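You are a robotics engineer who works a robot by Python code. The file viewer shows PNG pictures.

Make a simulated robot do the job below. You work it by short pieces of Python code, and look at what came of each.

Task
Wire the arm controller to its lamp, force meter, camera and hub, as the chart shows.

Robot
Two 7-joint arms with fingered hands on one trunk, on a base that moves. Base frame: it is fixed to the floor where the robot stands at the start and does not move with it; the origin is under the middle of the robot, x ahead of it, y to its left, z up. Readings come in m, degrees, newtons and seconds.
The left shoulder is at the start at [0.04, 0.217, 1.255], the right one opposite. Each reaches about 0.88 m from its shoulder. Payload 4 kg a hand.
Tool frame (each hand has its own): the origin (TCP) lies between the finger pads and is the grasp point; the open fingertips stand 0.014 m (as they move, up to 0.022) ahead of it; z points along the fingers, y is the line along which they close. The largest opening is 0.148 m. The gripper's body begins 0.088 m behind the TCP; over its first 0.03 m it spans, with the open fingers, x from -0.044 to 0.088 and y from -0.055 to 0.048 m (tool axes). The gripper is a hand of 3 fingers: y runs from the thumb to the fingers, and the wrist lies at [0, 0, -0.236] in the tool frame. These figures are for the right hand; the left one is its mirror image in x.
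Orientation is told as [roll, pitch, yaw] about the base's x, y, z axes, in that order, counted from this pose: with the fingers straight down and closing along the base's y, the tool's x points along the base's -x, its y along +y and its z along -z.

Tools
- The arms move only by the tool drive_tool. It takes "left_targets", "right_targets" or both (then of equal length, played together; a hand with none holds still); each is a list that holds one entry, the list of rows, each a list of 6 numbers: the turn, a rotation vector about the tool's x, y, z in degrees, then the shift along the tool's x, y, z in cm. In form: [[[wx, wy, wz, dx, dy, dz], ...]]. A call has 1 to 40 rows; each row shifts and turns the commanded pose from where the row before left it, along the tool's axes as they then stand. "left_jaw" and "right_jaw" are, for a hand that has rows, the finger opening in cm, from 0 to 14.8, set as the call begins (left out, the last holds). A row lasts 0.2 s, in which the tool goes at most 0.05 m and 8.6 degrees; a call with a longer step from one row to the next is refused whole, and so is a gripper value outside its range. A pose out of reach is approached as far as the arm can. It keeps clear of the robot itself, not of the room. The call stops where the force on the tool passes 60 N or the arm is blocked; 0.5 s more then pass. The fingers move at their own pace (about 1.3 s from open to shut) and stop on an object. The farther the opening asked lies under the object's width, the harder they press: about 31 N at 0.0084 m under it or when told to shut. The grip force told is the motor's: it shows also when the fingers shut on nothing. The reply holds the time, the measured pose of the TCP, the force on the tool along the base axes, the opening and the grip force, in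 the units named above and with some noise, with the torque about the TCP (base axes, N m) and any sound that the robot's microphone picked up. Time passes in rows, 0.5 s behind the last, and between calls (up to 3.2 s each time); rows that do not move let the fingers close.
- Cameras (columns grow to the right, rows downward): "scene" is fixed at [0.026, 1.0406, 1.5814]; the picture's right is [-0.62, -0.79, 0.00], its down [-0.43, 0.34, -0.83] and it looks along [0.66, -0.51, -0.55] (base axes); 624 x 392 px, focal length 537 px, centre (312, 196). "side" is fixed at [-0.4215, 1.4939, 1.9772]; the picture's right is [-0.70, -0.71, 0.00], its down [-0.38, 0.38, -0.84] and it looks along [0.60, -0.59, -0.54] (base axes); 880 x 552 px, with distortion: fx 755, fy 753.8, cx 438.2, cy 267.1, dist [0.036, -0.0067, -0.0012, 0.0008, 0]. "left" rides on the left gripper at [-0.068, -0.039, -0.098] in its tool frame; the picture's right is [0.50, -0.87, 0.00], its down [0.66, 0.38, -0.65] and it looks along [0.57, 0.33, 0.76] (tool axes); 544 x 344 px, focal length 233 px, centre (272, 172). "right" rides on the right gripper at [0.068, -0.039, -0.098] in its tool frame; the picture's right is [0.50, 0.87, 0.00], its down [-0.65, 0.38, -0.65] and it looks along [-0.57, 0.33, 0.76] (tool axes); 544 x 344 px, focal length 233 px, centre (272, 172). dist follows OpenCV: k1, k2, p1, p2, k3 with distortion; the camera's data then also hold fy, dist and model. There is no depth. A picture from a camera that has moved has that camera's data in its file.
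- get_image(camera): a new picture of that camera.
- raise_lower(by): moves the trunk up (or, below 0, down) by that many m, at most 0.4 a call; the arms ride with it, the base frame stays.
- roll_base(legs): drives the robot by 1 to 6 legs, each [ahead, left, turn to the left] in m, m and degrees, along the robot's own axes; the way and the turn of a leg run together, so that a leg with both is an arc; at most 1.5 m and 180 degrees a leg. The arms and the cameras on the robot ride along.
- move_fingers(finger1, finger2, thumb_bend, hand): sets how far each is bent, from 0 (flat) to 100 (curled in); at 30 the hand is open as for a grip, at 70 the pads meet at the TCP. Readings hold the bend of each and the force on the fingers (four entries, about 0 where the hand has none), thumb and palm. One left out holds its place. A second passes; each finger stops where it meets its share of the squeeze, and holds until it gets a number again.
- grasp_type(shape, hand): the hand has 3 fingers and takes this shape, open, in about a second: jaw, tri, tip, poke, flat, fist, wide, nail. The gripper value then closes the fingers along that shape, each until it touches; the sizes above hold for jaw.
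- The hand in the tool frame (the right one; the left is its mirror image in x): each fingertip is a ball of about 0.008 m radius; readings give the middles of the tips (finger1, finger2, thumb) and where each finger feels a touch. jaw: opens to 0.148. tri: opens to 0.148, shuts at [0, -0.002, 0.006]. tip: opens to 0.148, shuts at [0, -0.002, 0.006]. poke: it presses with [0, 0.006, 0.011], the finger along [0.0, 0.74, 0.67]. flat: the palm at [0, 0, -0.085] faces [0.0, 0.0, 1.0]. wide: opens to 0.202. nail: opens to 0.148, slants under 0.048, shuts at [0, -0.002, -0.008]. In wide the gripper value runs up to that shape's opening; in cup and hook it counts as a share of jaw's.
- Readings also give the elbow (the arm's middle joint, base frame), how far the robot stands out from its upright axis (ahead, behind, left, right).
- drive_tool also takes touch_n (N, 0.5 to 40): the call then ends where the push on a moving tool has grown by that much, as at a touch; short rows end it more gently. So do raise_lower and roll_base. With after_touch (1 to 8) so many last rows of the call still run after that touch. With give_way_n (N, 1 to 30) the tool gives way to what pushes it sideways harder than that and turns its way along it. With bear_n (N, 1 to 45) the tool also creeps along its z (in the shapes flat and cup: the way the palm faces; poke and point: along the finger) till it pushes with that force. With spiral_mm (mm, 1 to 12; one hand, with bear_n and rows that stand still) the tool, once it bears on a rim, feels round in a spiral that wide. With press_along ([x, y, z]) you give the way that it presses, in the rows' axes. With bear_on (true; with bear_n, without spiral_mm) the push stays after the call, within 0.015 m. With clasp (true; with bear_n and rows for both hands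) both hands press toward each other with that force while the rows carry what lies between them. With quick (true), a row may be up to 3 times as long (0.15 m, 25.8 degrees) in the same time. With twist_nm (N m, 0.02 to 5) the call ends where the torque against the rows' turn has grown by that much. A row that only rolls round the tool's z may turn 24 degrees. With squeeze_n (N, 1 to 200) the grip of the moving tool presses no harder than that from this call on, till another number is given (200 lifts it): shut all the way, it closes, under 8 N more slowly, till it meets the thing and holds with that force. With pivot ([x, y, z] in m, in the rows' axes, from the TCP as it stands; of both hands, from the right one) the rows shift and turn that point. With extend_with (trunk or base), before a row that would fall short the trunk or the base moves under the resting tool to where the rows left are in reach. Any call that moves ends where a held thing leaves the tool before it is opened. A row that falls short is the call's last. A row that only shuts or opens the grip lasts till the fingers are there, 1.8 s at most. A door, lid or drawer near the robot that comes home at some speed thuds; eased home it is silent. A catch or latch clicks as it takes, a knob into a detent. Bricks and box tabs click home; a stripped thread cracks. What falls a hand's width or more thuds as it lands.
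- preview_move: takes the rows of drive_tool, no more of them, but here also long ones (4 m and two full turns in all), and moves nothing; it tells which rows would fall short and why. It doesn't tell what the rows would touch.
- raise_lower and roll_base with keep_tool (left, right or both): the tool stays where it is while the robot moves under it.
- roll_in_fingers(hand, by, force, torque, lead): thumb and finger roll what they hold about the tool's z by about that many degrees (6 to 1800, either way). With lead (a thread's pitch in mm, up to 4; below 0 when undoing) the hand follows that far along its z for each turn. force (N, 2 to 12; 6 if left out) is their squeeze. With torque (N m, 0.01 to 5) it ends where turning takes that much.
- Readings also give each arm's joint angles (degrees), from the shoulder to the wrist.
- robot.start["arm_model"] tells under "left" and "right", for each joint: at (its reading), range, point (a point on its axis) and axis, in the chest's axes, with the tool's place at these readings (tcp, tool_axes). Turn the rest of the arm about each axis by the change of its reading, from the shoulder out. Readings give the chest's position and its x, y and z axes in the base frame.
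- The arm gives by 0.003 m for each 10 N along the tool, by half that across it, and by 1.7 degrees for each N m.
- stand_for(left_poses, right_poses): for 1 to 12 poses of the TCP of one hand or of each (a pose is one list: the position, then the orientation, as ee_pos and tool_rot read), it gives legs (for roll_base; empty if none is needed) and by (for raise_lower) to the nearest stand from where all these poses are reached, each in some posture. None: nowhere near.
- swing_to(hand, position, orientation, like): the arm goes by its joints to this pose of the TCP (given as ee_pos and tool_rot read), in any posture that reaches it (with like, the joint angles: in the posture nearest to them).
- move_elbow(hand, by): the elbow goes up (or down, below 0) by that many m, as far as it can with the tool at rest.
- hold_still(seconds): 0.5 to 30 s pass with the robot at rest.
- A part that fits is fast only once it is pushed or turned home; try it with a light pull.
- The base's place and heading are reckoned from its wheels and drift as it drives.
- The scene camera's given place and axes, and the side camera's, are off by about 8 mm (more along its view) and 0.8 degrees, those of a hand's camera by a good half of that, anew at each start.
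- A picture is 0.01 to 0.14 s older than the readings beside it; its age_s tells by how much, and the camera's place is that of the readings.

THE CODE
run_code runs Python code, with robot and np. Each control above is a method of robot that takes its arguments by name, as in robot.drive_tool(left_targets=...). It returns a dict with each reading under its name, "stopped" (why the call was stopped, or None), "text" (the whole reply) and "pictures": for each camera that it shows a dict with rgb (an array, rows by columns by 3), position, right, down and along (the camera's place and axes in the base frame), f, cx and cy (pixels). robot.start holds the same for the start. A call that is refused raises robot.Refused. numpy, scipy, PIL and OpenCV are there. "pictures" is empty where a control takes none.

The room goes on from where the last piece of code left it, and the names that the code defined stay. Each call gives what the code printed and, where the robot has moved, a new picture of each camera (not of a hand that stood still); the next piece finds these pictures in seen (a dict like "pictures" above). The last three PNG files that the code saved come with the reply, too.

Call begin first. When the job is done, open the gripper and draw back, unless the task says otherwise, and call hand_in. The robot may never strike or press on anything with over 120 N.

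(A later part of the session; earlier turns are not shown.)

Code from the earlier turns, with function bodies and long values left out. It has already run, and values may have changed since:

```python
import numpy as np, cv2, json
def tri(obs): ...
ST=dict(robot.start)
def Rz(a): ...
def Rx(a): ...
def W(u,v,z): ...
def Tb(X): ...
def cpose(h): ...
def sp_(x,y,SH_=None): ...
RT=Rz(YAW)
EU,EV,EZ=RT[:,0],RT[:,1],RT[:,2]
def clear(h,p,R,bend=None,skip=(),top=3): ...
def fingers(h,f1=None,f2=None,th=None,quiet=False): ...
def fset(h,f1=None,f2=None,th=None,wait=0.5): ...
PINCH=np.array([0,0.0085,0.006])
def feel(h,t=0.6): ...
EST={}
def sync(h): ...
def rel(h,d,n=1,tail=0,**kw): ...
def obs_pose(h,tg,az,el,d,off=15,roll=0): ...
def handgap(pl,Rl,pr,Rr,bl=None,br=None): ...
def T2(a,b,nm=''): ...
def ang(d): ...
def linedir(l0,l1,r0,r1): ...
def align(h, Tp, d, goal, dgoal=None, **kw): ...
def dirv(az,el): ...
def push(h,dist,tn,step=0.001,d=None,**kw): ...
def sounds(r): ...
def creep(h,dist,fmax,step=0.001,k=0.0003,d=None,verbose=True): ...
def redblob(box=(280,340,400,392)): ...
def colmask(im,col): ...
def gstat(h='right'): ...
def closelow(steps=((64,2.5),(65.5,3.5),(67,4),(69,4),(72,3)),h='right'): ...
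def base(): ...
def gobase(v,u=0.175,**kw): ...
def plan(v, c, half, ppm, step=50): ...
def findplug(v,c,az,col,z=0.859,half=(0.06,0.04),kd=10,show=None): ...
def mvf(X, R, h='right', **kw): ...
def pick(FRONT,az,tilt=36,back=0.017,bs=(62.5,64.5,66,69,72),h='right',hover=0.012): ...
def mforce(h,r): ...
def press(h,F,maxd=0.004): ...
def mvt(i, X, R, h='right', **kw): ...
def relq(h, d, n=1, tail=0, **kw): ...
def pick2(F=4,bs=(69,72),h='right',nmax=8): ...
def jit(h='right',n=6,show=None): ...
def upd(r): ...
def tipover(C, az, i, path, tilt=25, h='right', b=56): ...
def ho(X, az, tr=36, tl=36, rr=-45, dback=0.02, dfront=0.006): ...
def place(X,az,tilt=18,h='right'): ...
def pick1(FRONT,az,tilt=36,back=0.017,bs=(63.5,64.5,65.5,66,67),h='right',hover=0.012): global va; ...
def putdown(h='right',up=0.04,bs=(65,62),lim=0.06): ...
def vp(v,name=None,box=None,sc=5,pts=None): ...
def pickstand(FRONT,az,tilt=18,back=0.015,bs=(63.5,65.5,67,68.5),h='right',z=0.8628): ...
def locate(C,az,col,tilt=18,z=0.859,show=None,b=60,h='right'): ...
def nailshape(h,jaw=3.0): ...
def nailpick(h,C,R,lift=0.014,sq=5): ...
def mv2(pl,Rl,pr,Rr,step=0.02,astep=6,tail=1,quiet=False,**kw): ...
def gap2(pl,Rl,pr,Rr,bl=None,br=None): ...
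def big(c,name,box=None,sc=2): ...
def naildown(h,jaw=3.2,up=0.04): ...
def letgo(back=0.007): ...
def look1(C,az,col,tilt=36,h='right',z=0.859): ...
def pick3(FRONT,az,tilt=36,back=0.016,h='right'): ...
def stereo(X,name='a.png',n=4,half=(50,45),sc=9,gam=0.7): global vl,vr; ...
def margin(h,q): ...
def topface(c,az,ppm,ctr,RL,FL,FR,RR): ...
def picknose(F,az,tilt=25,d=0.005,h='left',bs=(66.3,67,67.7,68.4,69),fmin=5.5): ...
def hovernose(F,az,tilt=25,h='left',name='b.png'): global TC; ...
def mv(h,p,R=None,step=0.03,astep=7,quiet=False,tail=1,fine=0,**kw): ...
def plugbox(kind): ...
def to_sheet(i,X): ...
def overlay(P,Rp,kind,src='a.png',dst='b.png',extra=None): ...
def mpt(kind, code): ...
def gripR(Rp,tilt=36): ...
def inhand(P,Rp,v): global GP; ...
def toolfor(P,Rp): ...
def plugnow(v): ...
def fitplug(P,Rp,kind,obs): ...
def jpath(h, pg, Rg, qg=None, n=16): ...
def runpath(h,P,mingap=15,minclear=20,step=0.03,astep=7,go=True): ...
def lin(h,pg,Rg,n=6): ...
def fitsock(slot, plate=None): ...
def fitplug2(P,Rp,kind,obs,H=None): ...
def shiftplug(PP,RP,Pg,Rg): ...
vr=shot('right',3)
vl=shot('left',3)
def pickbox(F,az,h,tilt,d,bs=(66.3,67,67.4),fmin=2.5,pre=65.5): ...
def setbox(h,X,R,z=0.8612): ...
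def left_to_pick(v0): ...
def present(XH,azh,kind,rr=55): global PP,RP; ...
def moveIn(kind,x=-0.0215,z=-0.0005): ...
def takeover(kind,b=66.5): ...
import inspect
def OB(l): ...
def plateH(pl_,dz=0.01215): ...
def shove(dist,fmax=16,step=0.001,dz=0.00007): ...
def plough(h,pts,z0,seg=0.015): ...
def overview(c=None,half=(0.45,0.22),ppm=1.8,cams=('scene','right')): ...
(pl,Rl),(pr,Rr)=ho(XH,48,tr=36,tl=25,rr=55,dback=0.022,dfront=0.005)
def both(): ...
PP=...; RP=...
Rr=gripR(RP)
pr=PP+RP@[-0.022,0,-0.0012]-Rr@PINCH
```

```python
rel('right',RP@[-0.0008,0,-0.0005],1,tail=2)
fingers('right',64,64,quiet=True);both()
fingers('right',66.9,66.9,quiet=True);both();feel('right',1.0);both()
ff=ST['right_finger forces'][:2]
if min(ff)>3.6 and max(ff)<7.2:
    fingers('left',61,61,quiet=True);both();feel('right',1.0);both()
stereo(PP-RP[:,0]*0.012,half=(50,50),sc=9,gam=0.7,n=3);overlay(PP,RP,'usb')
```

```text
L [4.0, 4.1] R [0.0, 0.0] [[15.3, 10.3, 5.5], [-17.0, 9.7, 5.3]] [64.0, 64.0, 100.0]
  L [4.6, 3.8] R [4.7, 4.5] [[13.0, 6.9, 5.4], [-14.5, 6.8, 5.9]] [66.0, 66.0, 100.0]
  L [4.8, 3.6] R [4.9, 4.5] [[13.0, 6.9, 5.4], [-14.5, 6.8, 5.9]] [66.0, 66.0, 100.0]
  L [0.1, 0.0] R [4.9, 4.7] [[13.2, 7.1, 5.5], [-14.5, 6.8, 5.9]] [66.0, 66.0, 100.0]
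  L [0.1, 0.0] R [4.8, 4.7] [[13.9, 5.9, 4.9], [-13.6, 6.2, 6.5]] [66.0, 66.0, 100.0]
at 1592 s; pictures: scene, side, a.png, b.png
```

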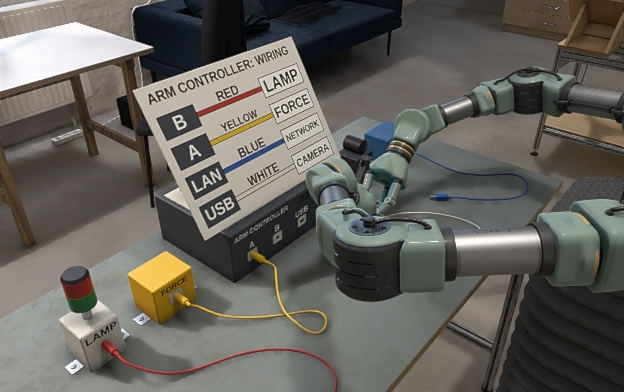

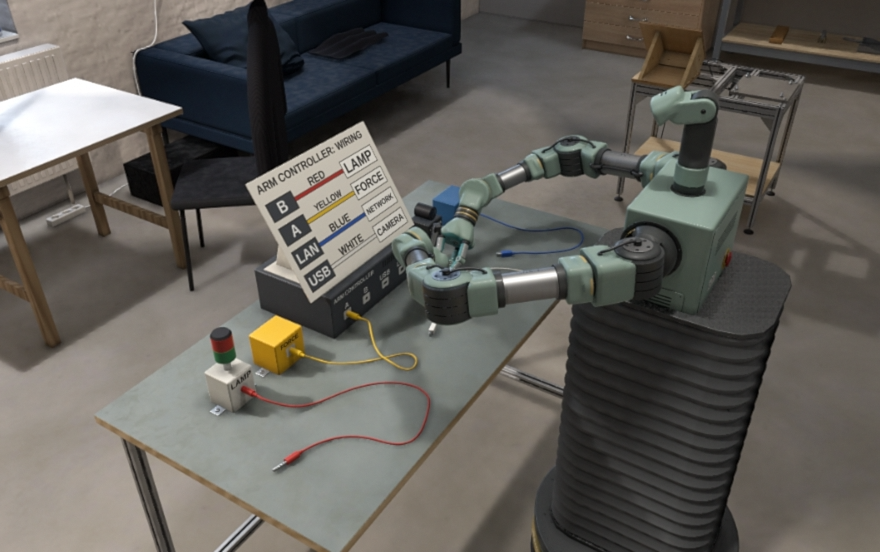

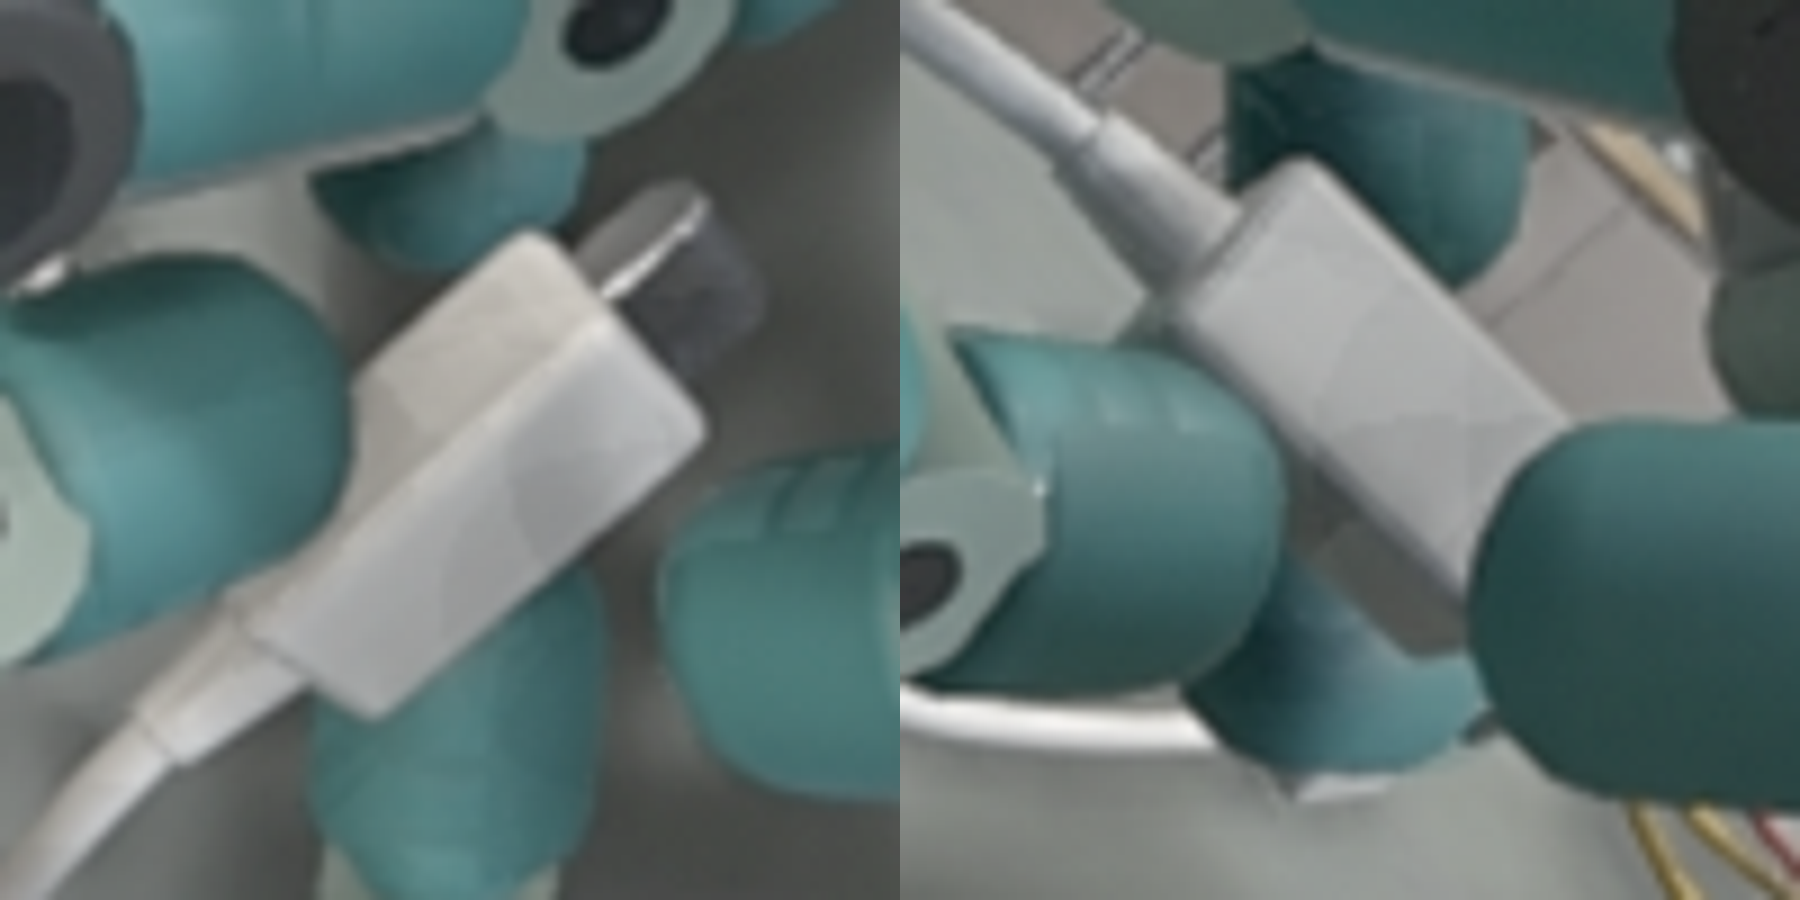

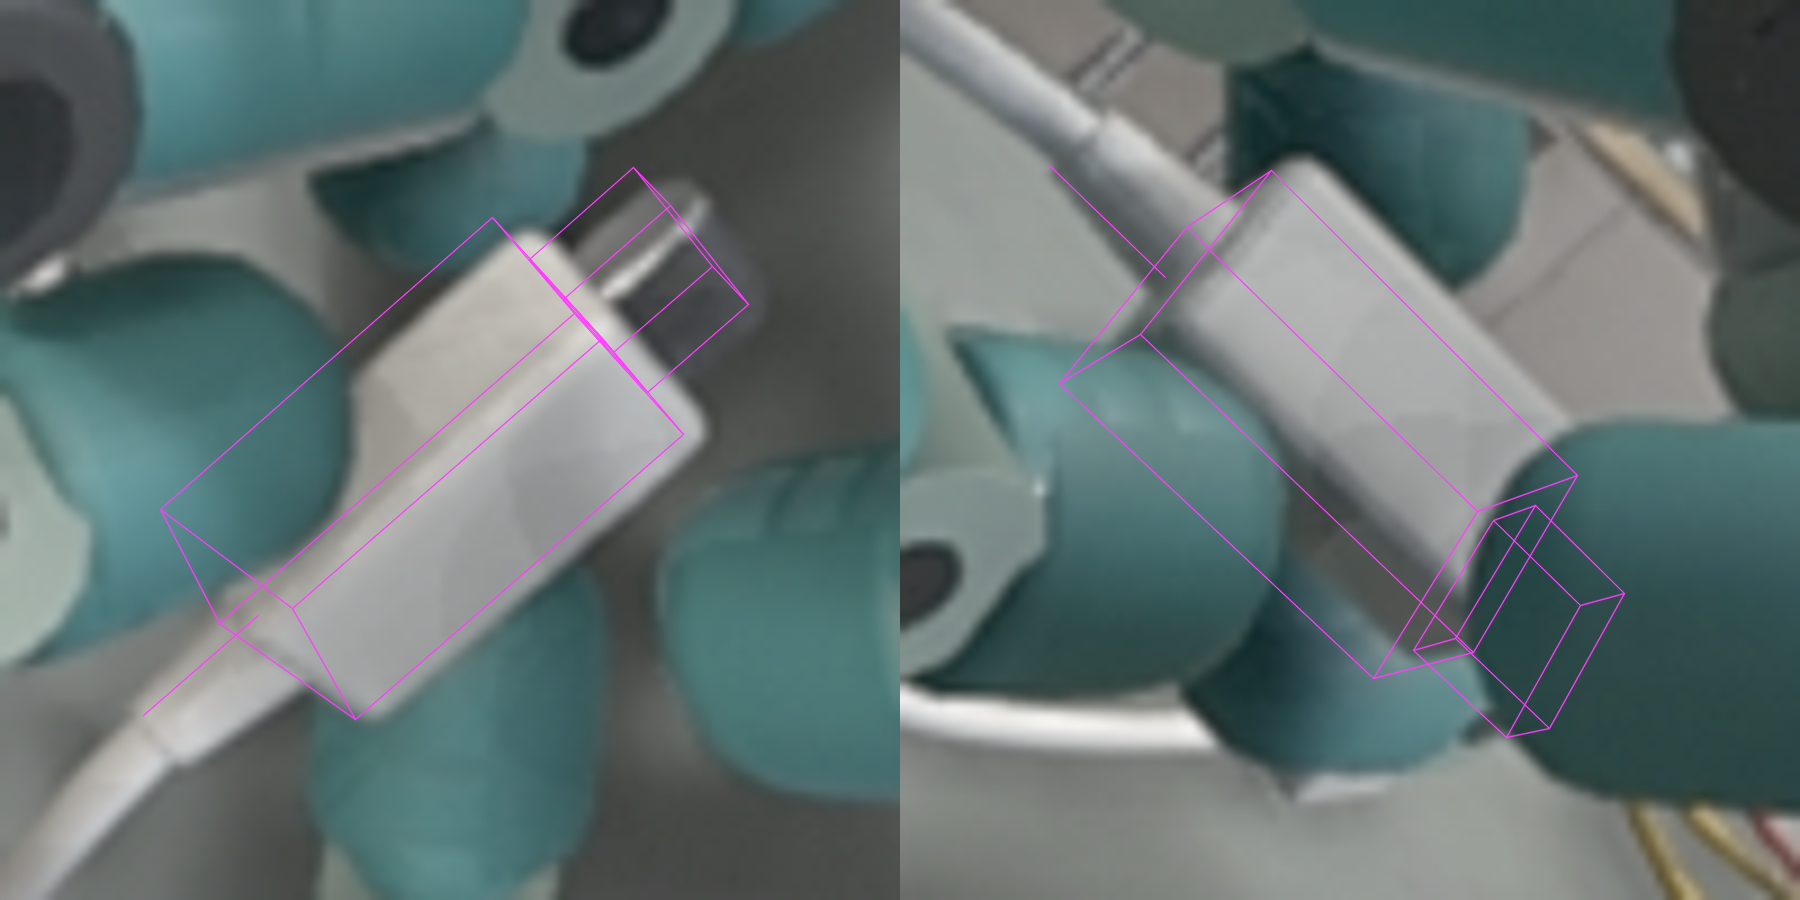

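```python
PP,RP=fitplug2(PP,RP,'usb',OB([('r++',(255,640)),('r-+',(373,724)),('f+-',(530,224)),('f++',(600,318)),('f-+',(712,430)),('t++',(703,205)),('t+-',(668,182)),('e',(157,738)),
('r++',(1305,152)),('r-+',(1178,308)),('f--',(1420,662)),('e',(1080,145))]))
inhand(PP,RP,vr)
def left_away(S_,v0,azo=-55):
    global pl,Rl
    sync('left');sync('right');R=EST['left'][1]
    rel('left',-R[:,2]*0.02,5);rel('left',-R[:,2]*0.06,4,tail=1);gstat('right')
    if not runpath('left',lin('left',W(0.69,v0+0.28,1.05),EST['left'][1]),mingap=15): return False
    pl,Rl=obs_pose('left',S_-EU*0.02,azo,15,0.25,off=20)
    if not runpath('left',jpath('left',W(0.70,v0+0.24,1.03),Rl,[63,35,-62,90,-116,58,92],n=24),mingap=25): return False
    fset('left',None,None,45,1.0);fset('left',45,100,None,2.0);gstat('right');return True
S=W(0.915,-0.01,0.896)
print(left_away(S,0.10))
```

```text
epi mm 0.9 scale 1.027 res px [-0.9 -0.5  0.8  0.3 -0.4 -0.6  1.3 -0.1  0.6  0.5 -0.8  1.2 -0.8 -0.3  0.3 -0.6  0.3 -0.1  0.   0.8 -0.1 -0.1 -0.2 -0.7]
plug roll,pitch,yaw [42.1 18.5 49.1] plug in nominal grip frame: pinch at mm [-22.5  -1.1  -3. ] turn deg [ 1.3 -0.   0.7]
  ff [4.8, 4.7] tips [[13.9, 5.9, 4.9], [-13.6, 6.2, 6.5]] contact dz mm [ 4.  -3.4]
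gap 84 clear ('ctrl/f1', 108.5) 6 rows; every row is in reach
at [0.6923 0.3784 1.051 ] err [ 2.3 -1.6  1. ] [99.9, 71.1, -94.2, 99.8, -75.1, 80.9, -138.7]
goal joints [ 57.  76. -53. 120. -94.  53.  88.] 0.0
gap 153 clear ('table/f1', 153.8) 48 rows; every row is in reach
at [0.6982 0.3403 1.028 ] err [-1.8  0.3 -2. ] [90.2, 78.9, -94.1, 120.8, -85.2, 40.1, 88.1]
left bend [61.0, 61.0, 45.0] ff [0.0, 0.0, 0.0, 0.0, 0.0, 0.1] gf 0.1 tips [[-20.7, 12.9, 6.1], [21.8, 12.0, 6.3], [-0.4, -54.1, 6.4]] F [-0.  -0.  -0.1]
left bend [45.0, 100.0, 40.0] ff [0.0, 0.0, 0.1, 0.1, 0.0, 0.0] gf 0.1 tips [[-46.2, 26.9, 5.8], [-17.5, -9.9, -46.0], [-0.7, -41.9, -0.3]] F [ 0.1 -0.  -0.1]
  ff [4.8, 4.7] tips [[13.9, 5.9, 4.9], [-14.3, 6.4, 5.0]] contact dz mm [ 3.4 -4.5]
True
at 1613 s; pictures: scene, left, side
```

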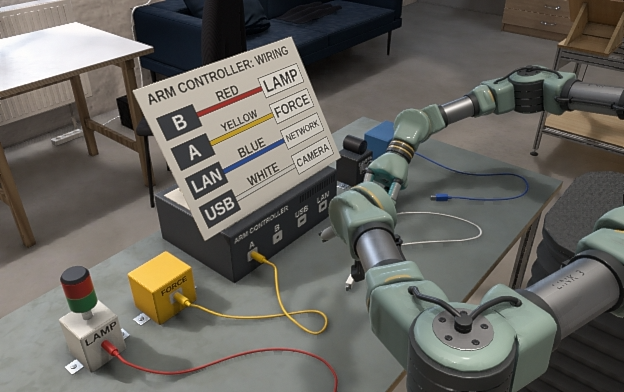

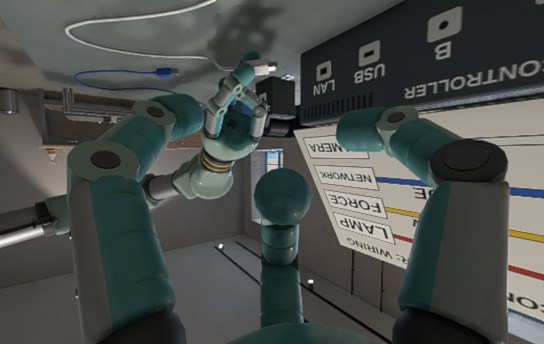

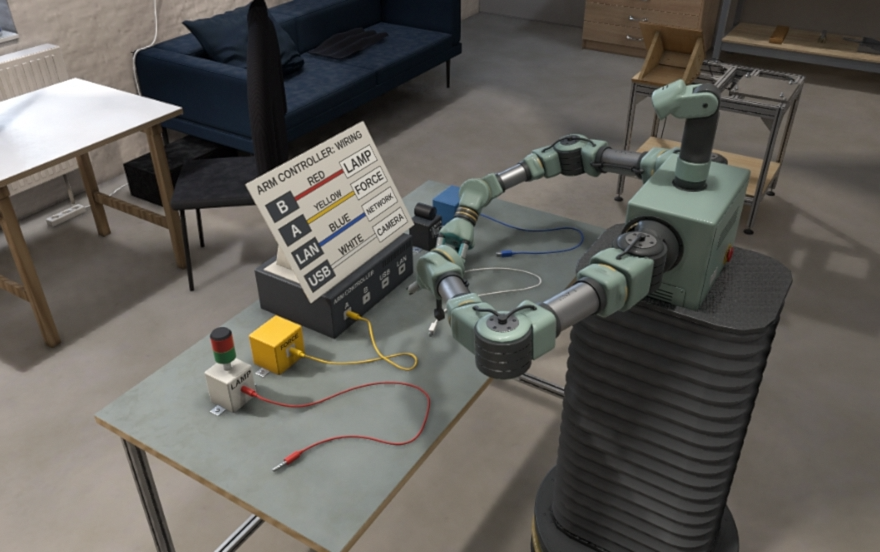

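```python
ok=runpath('right',lin('right',*toolfor(W(0.835,0.13,0.905),RT@Rz(15)),n=10),step=0.008,astep=3);gstat()
if ok: ok=runpath('right',lin('right',*toolfor(W(0.86,-0.005,0.90),RT),n=8),step=0.008,astep=3);gstat()
if ok: ok=runpath('right',lin('right',*toolfor(S-EU*0.03,RT)),step=0.006,minclear=10);gstat()
if ok: ok=runpath('left',lin('left',pl,Rl))
if ok:
    stereo(S-EU*0.02,half=(50,45),sc=9,gam=0.7);overlay(*plugnow(vr),'usb',extra=[S])
```

```text
gap 159 clear ('chart/cam', 40.4) 20 rows; every row is in reach
at [0.816  0.1236 0.9112] err [-0.7 -0.6 -0.6] [109.2, -0.2, -135.1, 94.6, -133.5, 48.1, 89.1]
  ff [4.7, 4.6] tips [[13.9, 5.9, 4.9], [-14.3, 6.4, 5.0]] contact dz mm [-0.2 -1.1]
gap 190 clear ('table/f2', 38.2) 24 rows; every row is in reach
at [ 0.8403 -0.0061  0.9069] err [-0.5 -0.1 -0. ] [106.2, 15.6, -130.8, 97.7, -138.5, 60.3, 84.0]
  ff [4.7, 4.8] tips [[13.9, 5.9, 4.9], [-14.3, 6.4, 5.0]] contact dz mm [-1.  -1.3]
gap 273 clear ('table/f2', 34.2) 6 rows; every row is in reach
at [ 0.8662 -0.0097  0.9038] err [0.4 1.3 0.9] [104.4, 15.2, -130.3, 91.7, -136.2, 57.7, 80.0]
  ff [4.8, 4.8] tips [[13.9, 5.9, 4.9], [-14.3, 6.4, 5.0]] contact dz mm [ 0.2 -1.3]
gap 26 clear ('ctrl/th', 28.2) 12 rows; every row is in reach
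at [0.8261 0.083  0.9653] err [ 0.7 -1.5 -0.8] [83.2, 33.6, -92.8, 99.3, -124.6, 37.3, 133.1]
at 1628 s; pictures: scene, right, left, side, a.png, b.png
```

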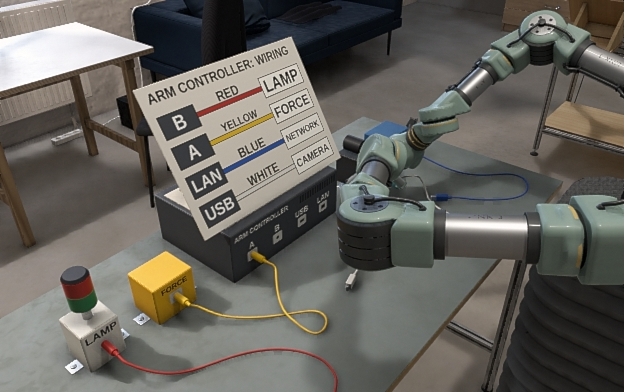

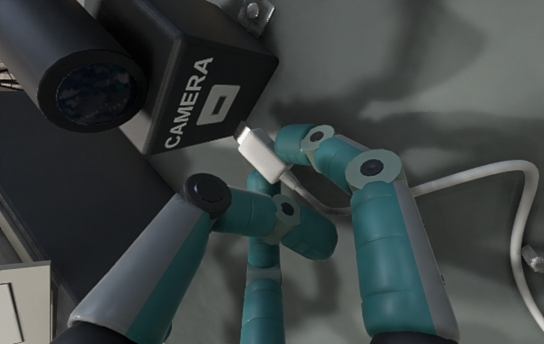

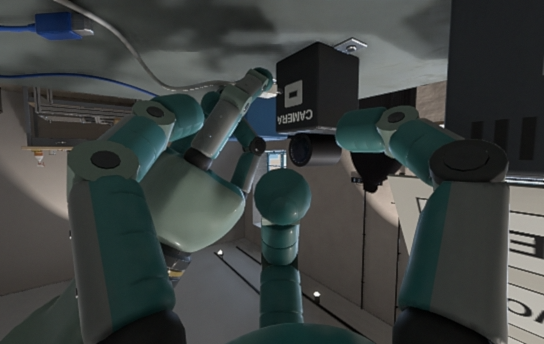

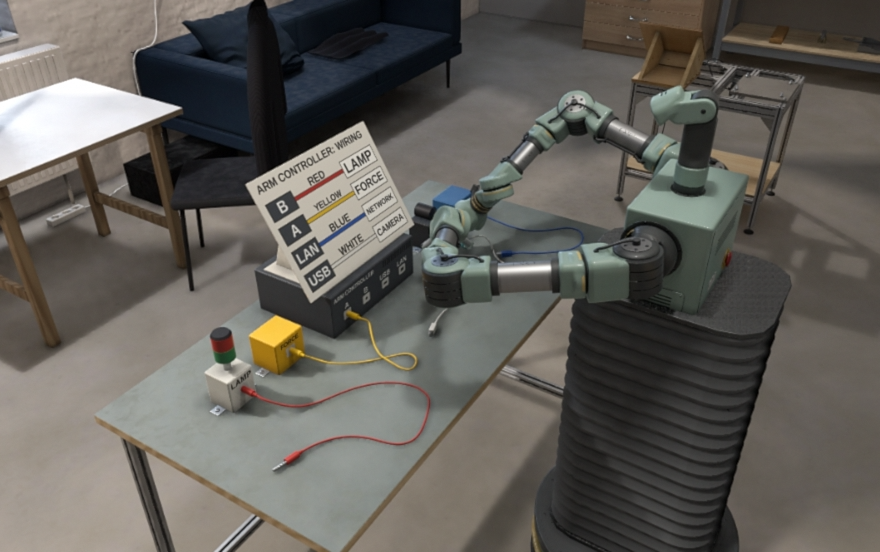

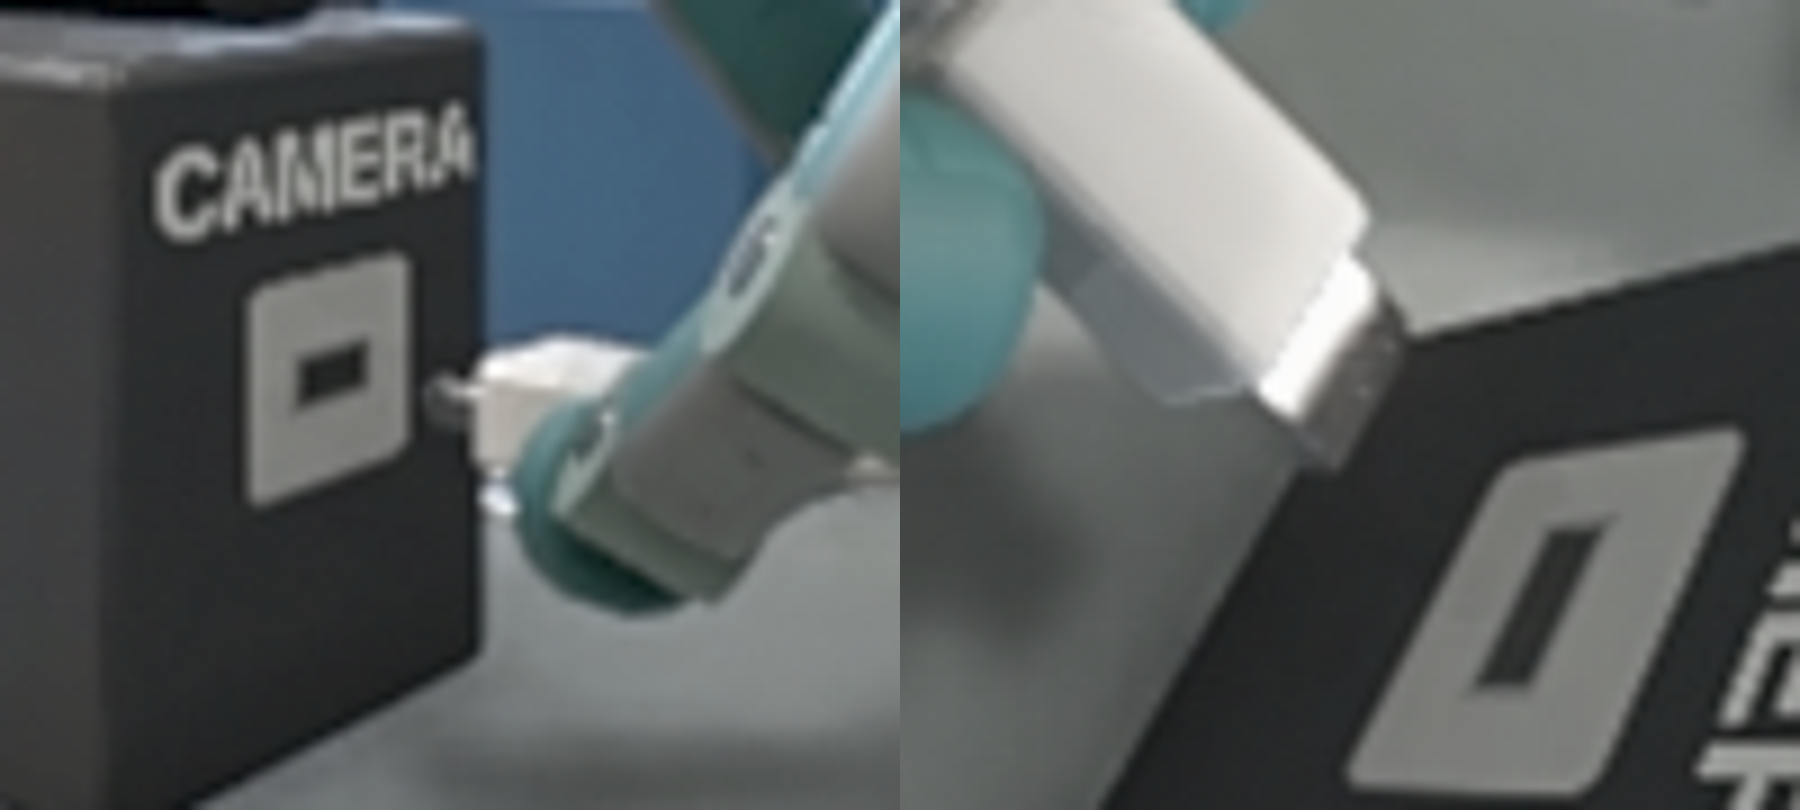

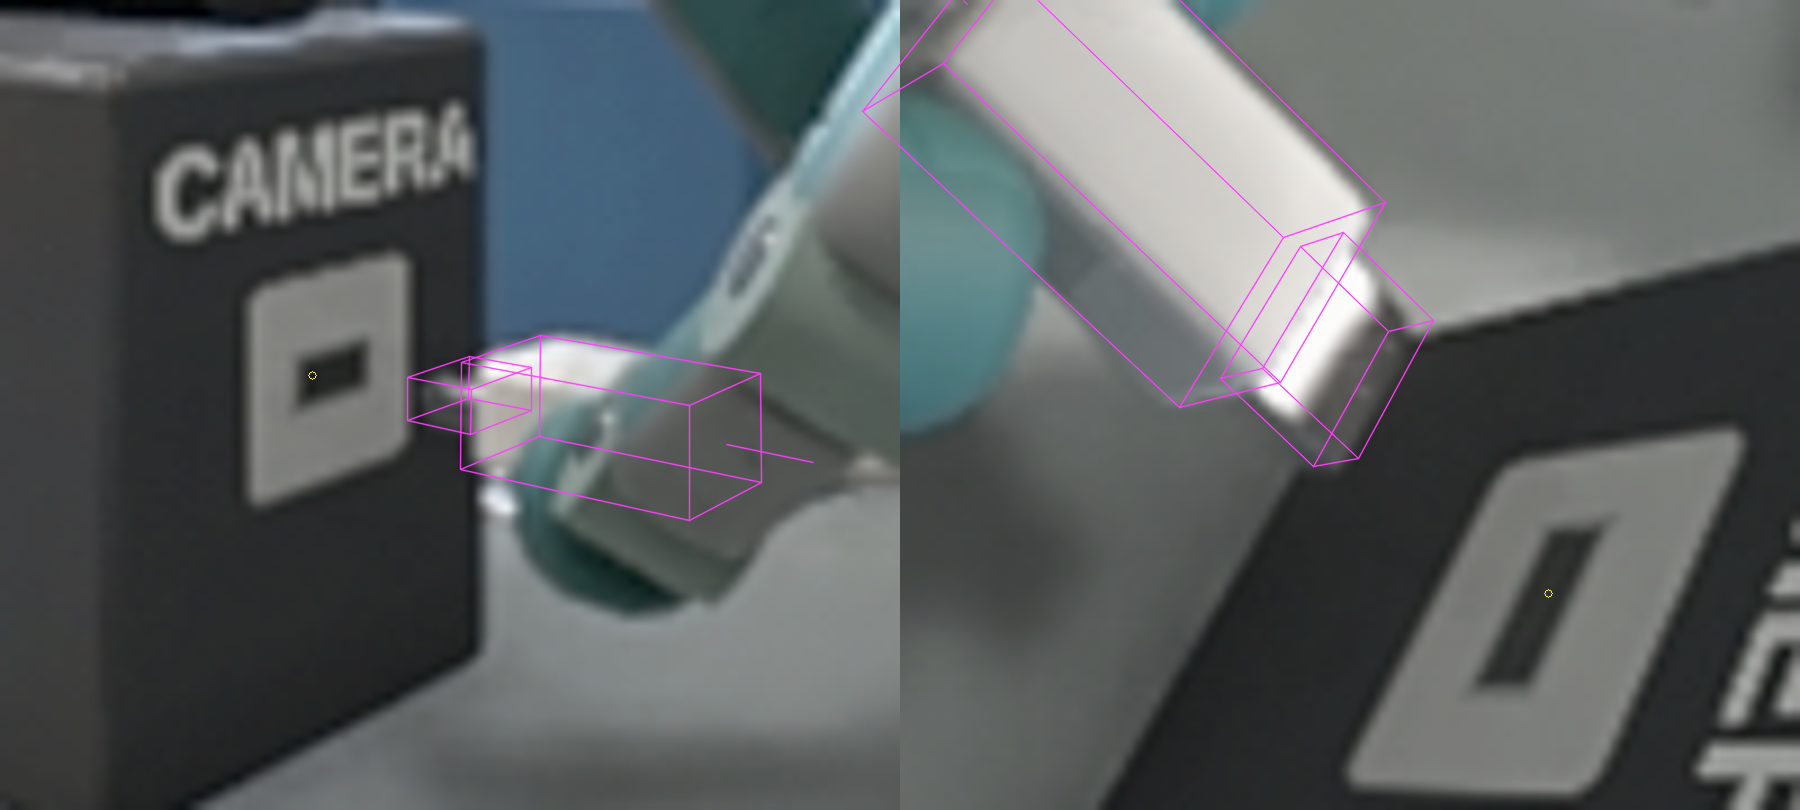

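```python
H=fitsock([((294,360),(1618,513)),((370,338),(1532,690)),((370,388),(1467,695)),((294,412),(1550,525))],
 [((246,290),(1750,424)),((410,247),(1592,797)),((410,447),(1342,785)),((248,513),(1505,463))])
src=inspect.getsource(fitplug2).replace("P+Rp[:,0]*0.012-H","P+Rp[:,0]*DIM[kind][3]/1000-H");exec(src)
PP,RP=fitplug2(*plugnow(vr),'usb',OB([('f++',(477,370)),('f+-',(477,467)),('f-+',(555,335)),('t++',(435,385)),('t+-',(435,422)),
 ('f-+',(1255,383)),('f--',(1170,405)),('f++',(1372,215)),('t-+',(1328,455)),('t++',(1405,325)),('r-+',(940,65))]),H)
overlay(PP,RP,'usb',extra=[H]);print(Tb(H));inhand(PP,RP,vr)
```

```text
slot [ 0.9141 -0.0115  0.8966] w 14.0 h 6.2 epi [0.79 0.71 0.59 0.02]
plate [ 0.9143 -0.0117  0.8966] edge [88.3 -2. ] up [-0.0001 -0.0001  0.0243]
epi mm -0.9 scale 0.997 res px [ 0.1 -0.3 -0.   0.   0.1  0.8 -0.1 -0.3 -0.2 -0.2  0.8  0.2 -0.2  0.3 -0.2  0.1 -0.2 -0.3 -0.1 -0.1 -0.1 -0.2]
plug roll,pitch,yaw [ 0.2 -0.7 -1.9] tip-slot mm [-19.    1.    0.9]
[ 0.9142 -0.0116  0.8966]
plug in nominal grip frame: pinch at mm [-22.2  -0.7  -2.8] turn deg [ 1.7 -0.3 -1.2]
at 1628 s; pictures: b.png
```

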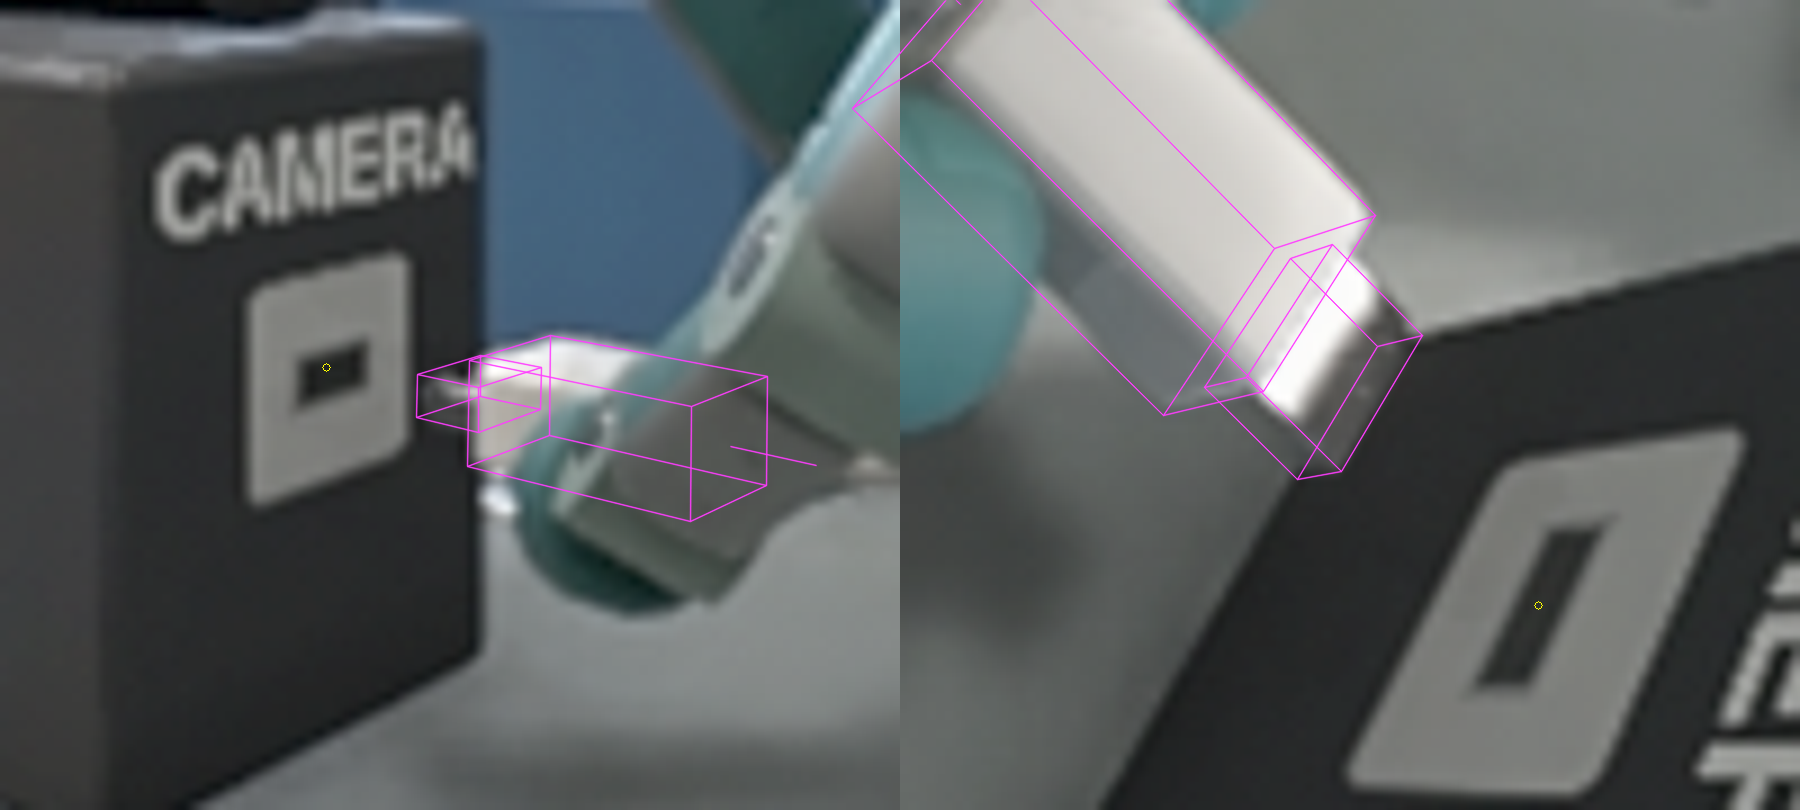

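```python
RS=RT@Rz(-0.8)@Rx(-0.7)
p,R=shiftplug(PP,RP,H-EU*0.0125,RS)
mv('right',p,R,step=0.002,astep=1,tail=3,touch_n=2);gstat()
stereo(H-EU*0.012,half=(40,36),sc=11,gam=0.7);overlay(*plugnow(vr),'usb',extra=[H])
```

```text
right t 1630.4 uvz [ 0.8825 -0.0132  0.9037] F [0.4 0.3 0.2] err mm [ 1.  -1.9  0.5] deg [ 0.   0.4 -0.2] stop None
  ff [4.7, 4.8] tips [[13.9, 5.9, 4.9], [-14.3, 6.4, 5.0]] contact dz mm [-0.1 -0.8]
at 1630 s; pictures: scene, right, side, a.png, b.png
```

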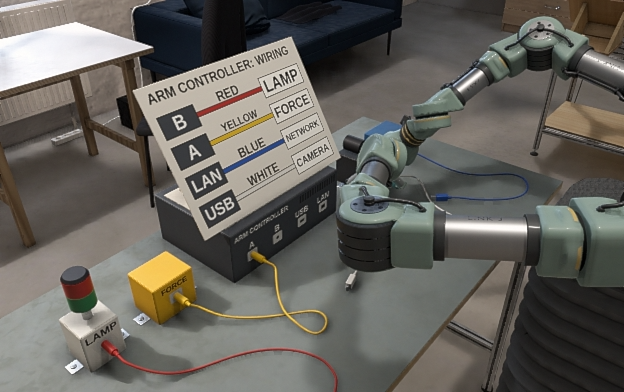

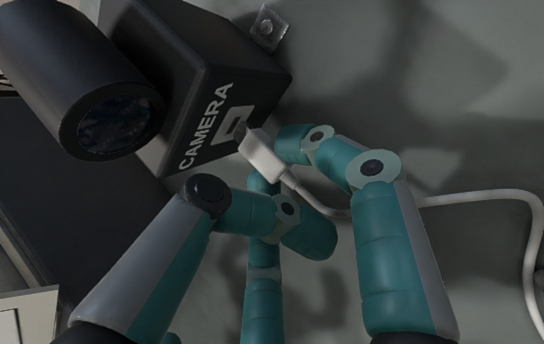

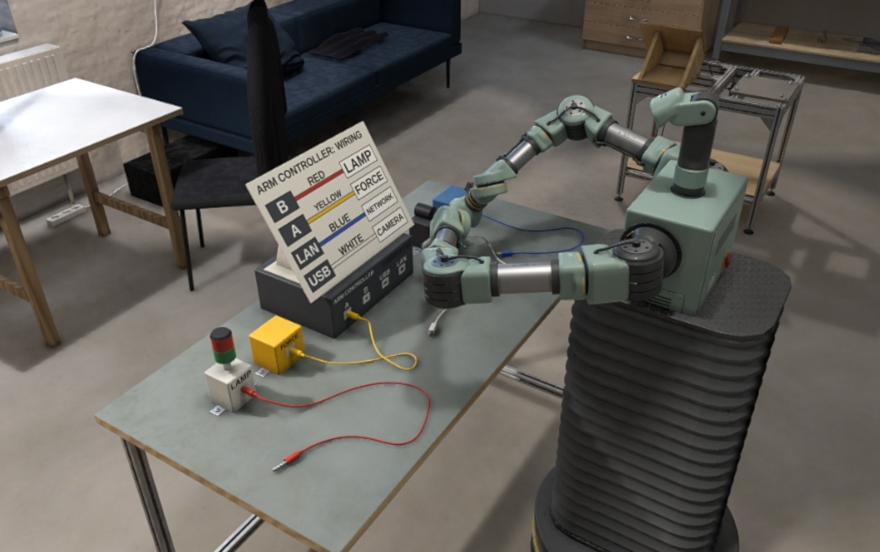

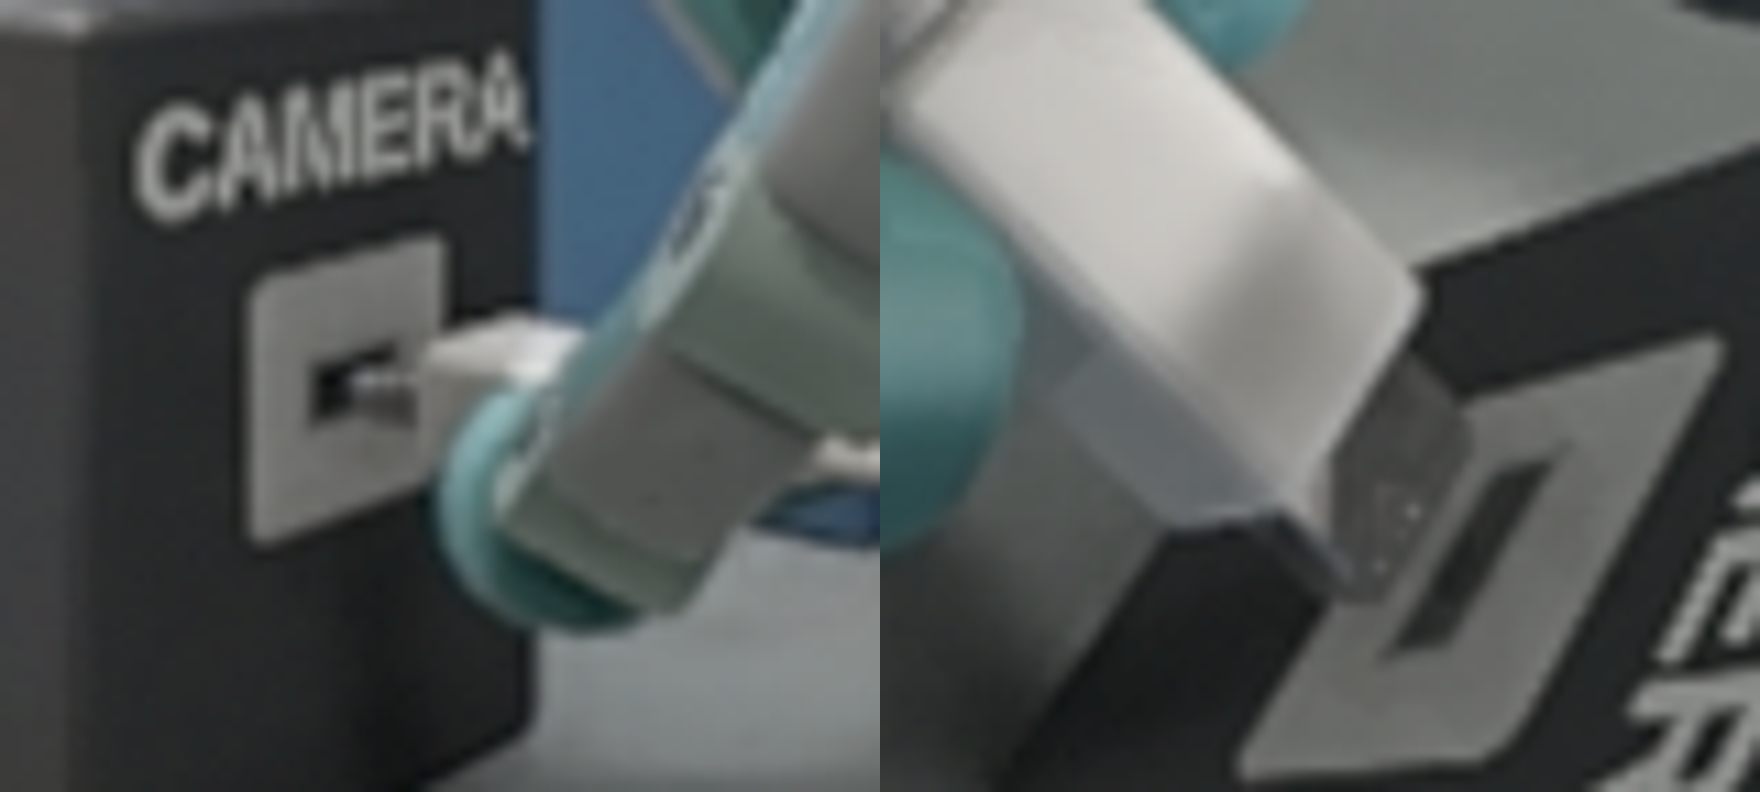

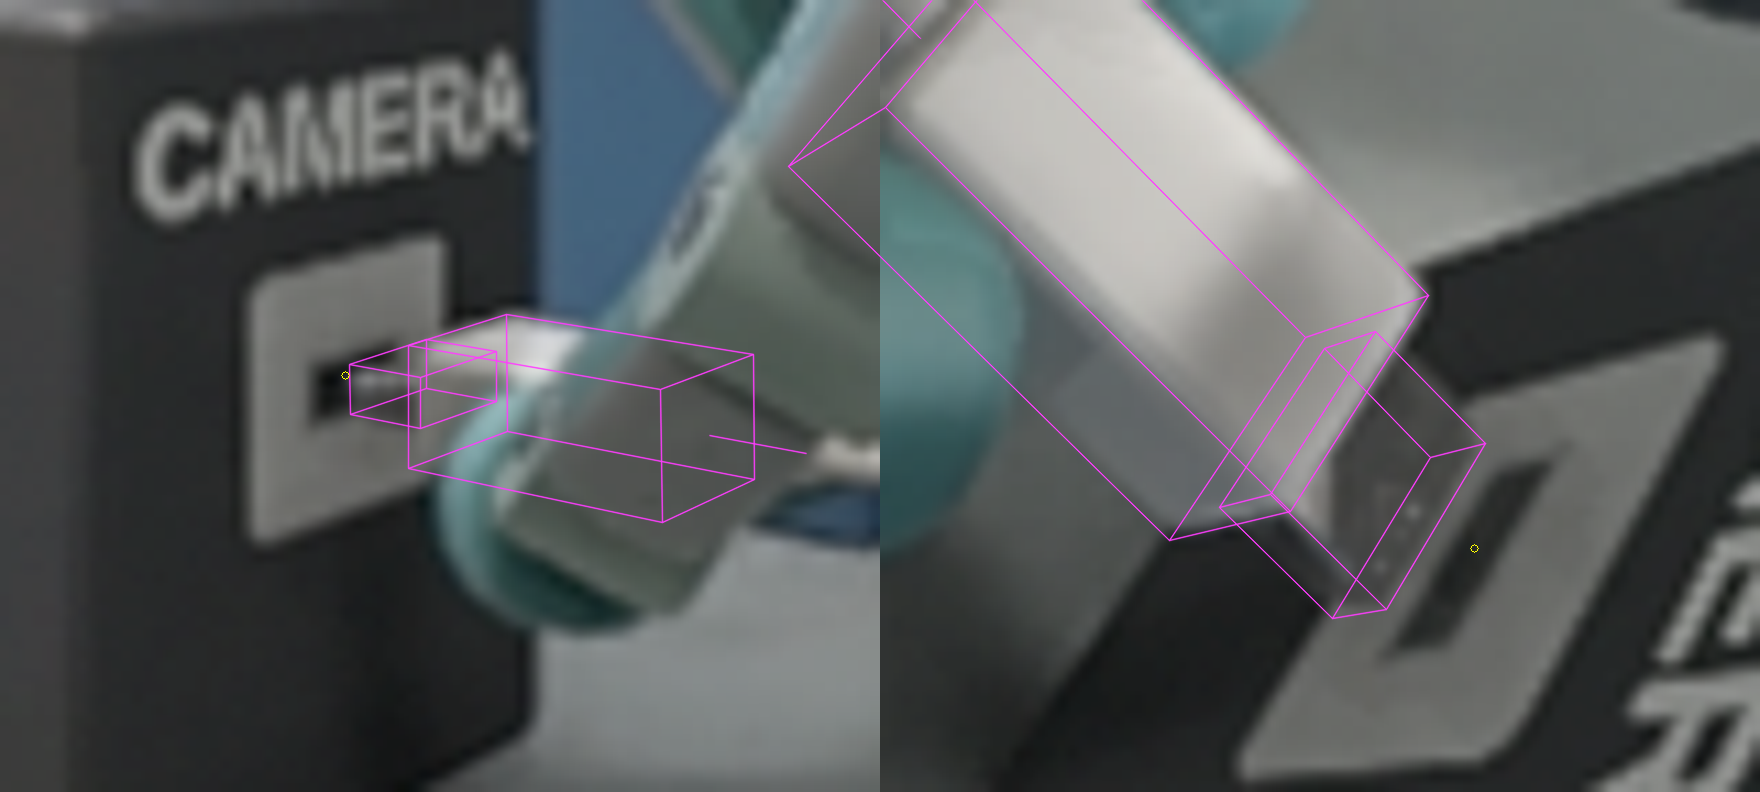

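```python
H1=plateH([((247,283),(1730,332)),((447,230),(1503,755))])
Hs=np.mean([tri([sp_(*a),sp_(*b)])[0] for a,b in [((306,367),(1578,440)),((395,343),(1450,645))]],0)-[0,0,0.003]
Hd=np.mean([tri([sp_(*a),sp_(*b)])[0] for a,b in [((306,432),(1500,462)),((395,343),(1450,645))]],0)
print(Tb(H1),Tb(Hs),Tb(Hd))
H=(H1+Hs+Hd)/3
PP,RP=fitplug2(*plugnow(vr),'usb',OB([('f++',(418,355)),('f+-',(418,470)),('f-+',(515,317)),('t++',(368,377)),('t+-',(368,420)),
 ('f-+',(1290,500)),('f--',(1175,532)),('f++',(1425,293)),('t-+',(1368,590)),('t++',(1468,428)),('r-+',(897,105))]),H)
overlay(PP,RP,'usb',extra=[H]);print(Tb(H));inhand(PP,RP,vr)
```

```text
corners [0.915  0.0021 0.9079] [ 0.9141 -0.0262  0.9089] w 28.3 epi [array([ 0.23,  0.21,  0.17, -0.  ]), array([0.71, 0.55, 0.41, 0.02])]
[ 0.9145 -0.012   0.8962] [ 0.9143 -0.0114  0.8963] [ 0.9143 -0.0115  0.8961]
epi mm -1.0 scale 1.008 res px [-0.  -0.1  0.1  0.1 -0.2  0.4  0.  -0.3  0.1 -0.1  0.2  0.2 -0.  -0.1 -0.1  0.2  0.3 -0.4 -0.3  0.1 -0.1 -0.2]
plug roll,pitch,yaw [-1.   0.6 -1.1] tip-slot mm [-4.  -1.9  0.4]
[ 0.9144 -0.0116  0.8962]
plug in nominal grip frame: pinch at mm [-22.2  -0.8  -2.9] turn deg [ 1.2  0.  -1.3]
at 1630 s; pictures: b.png
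```

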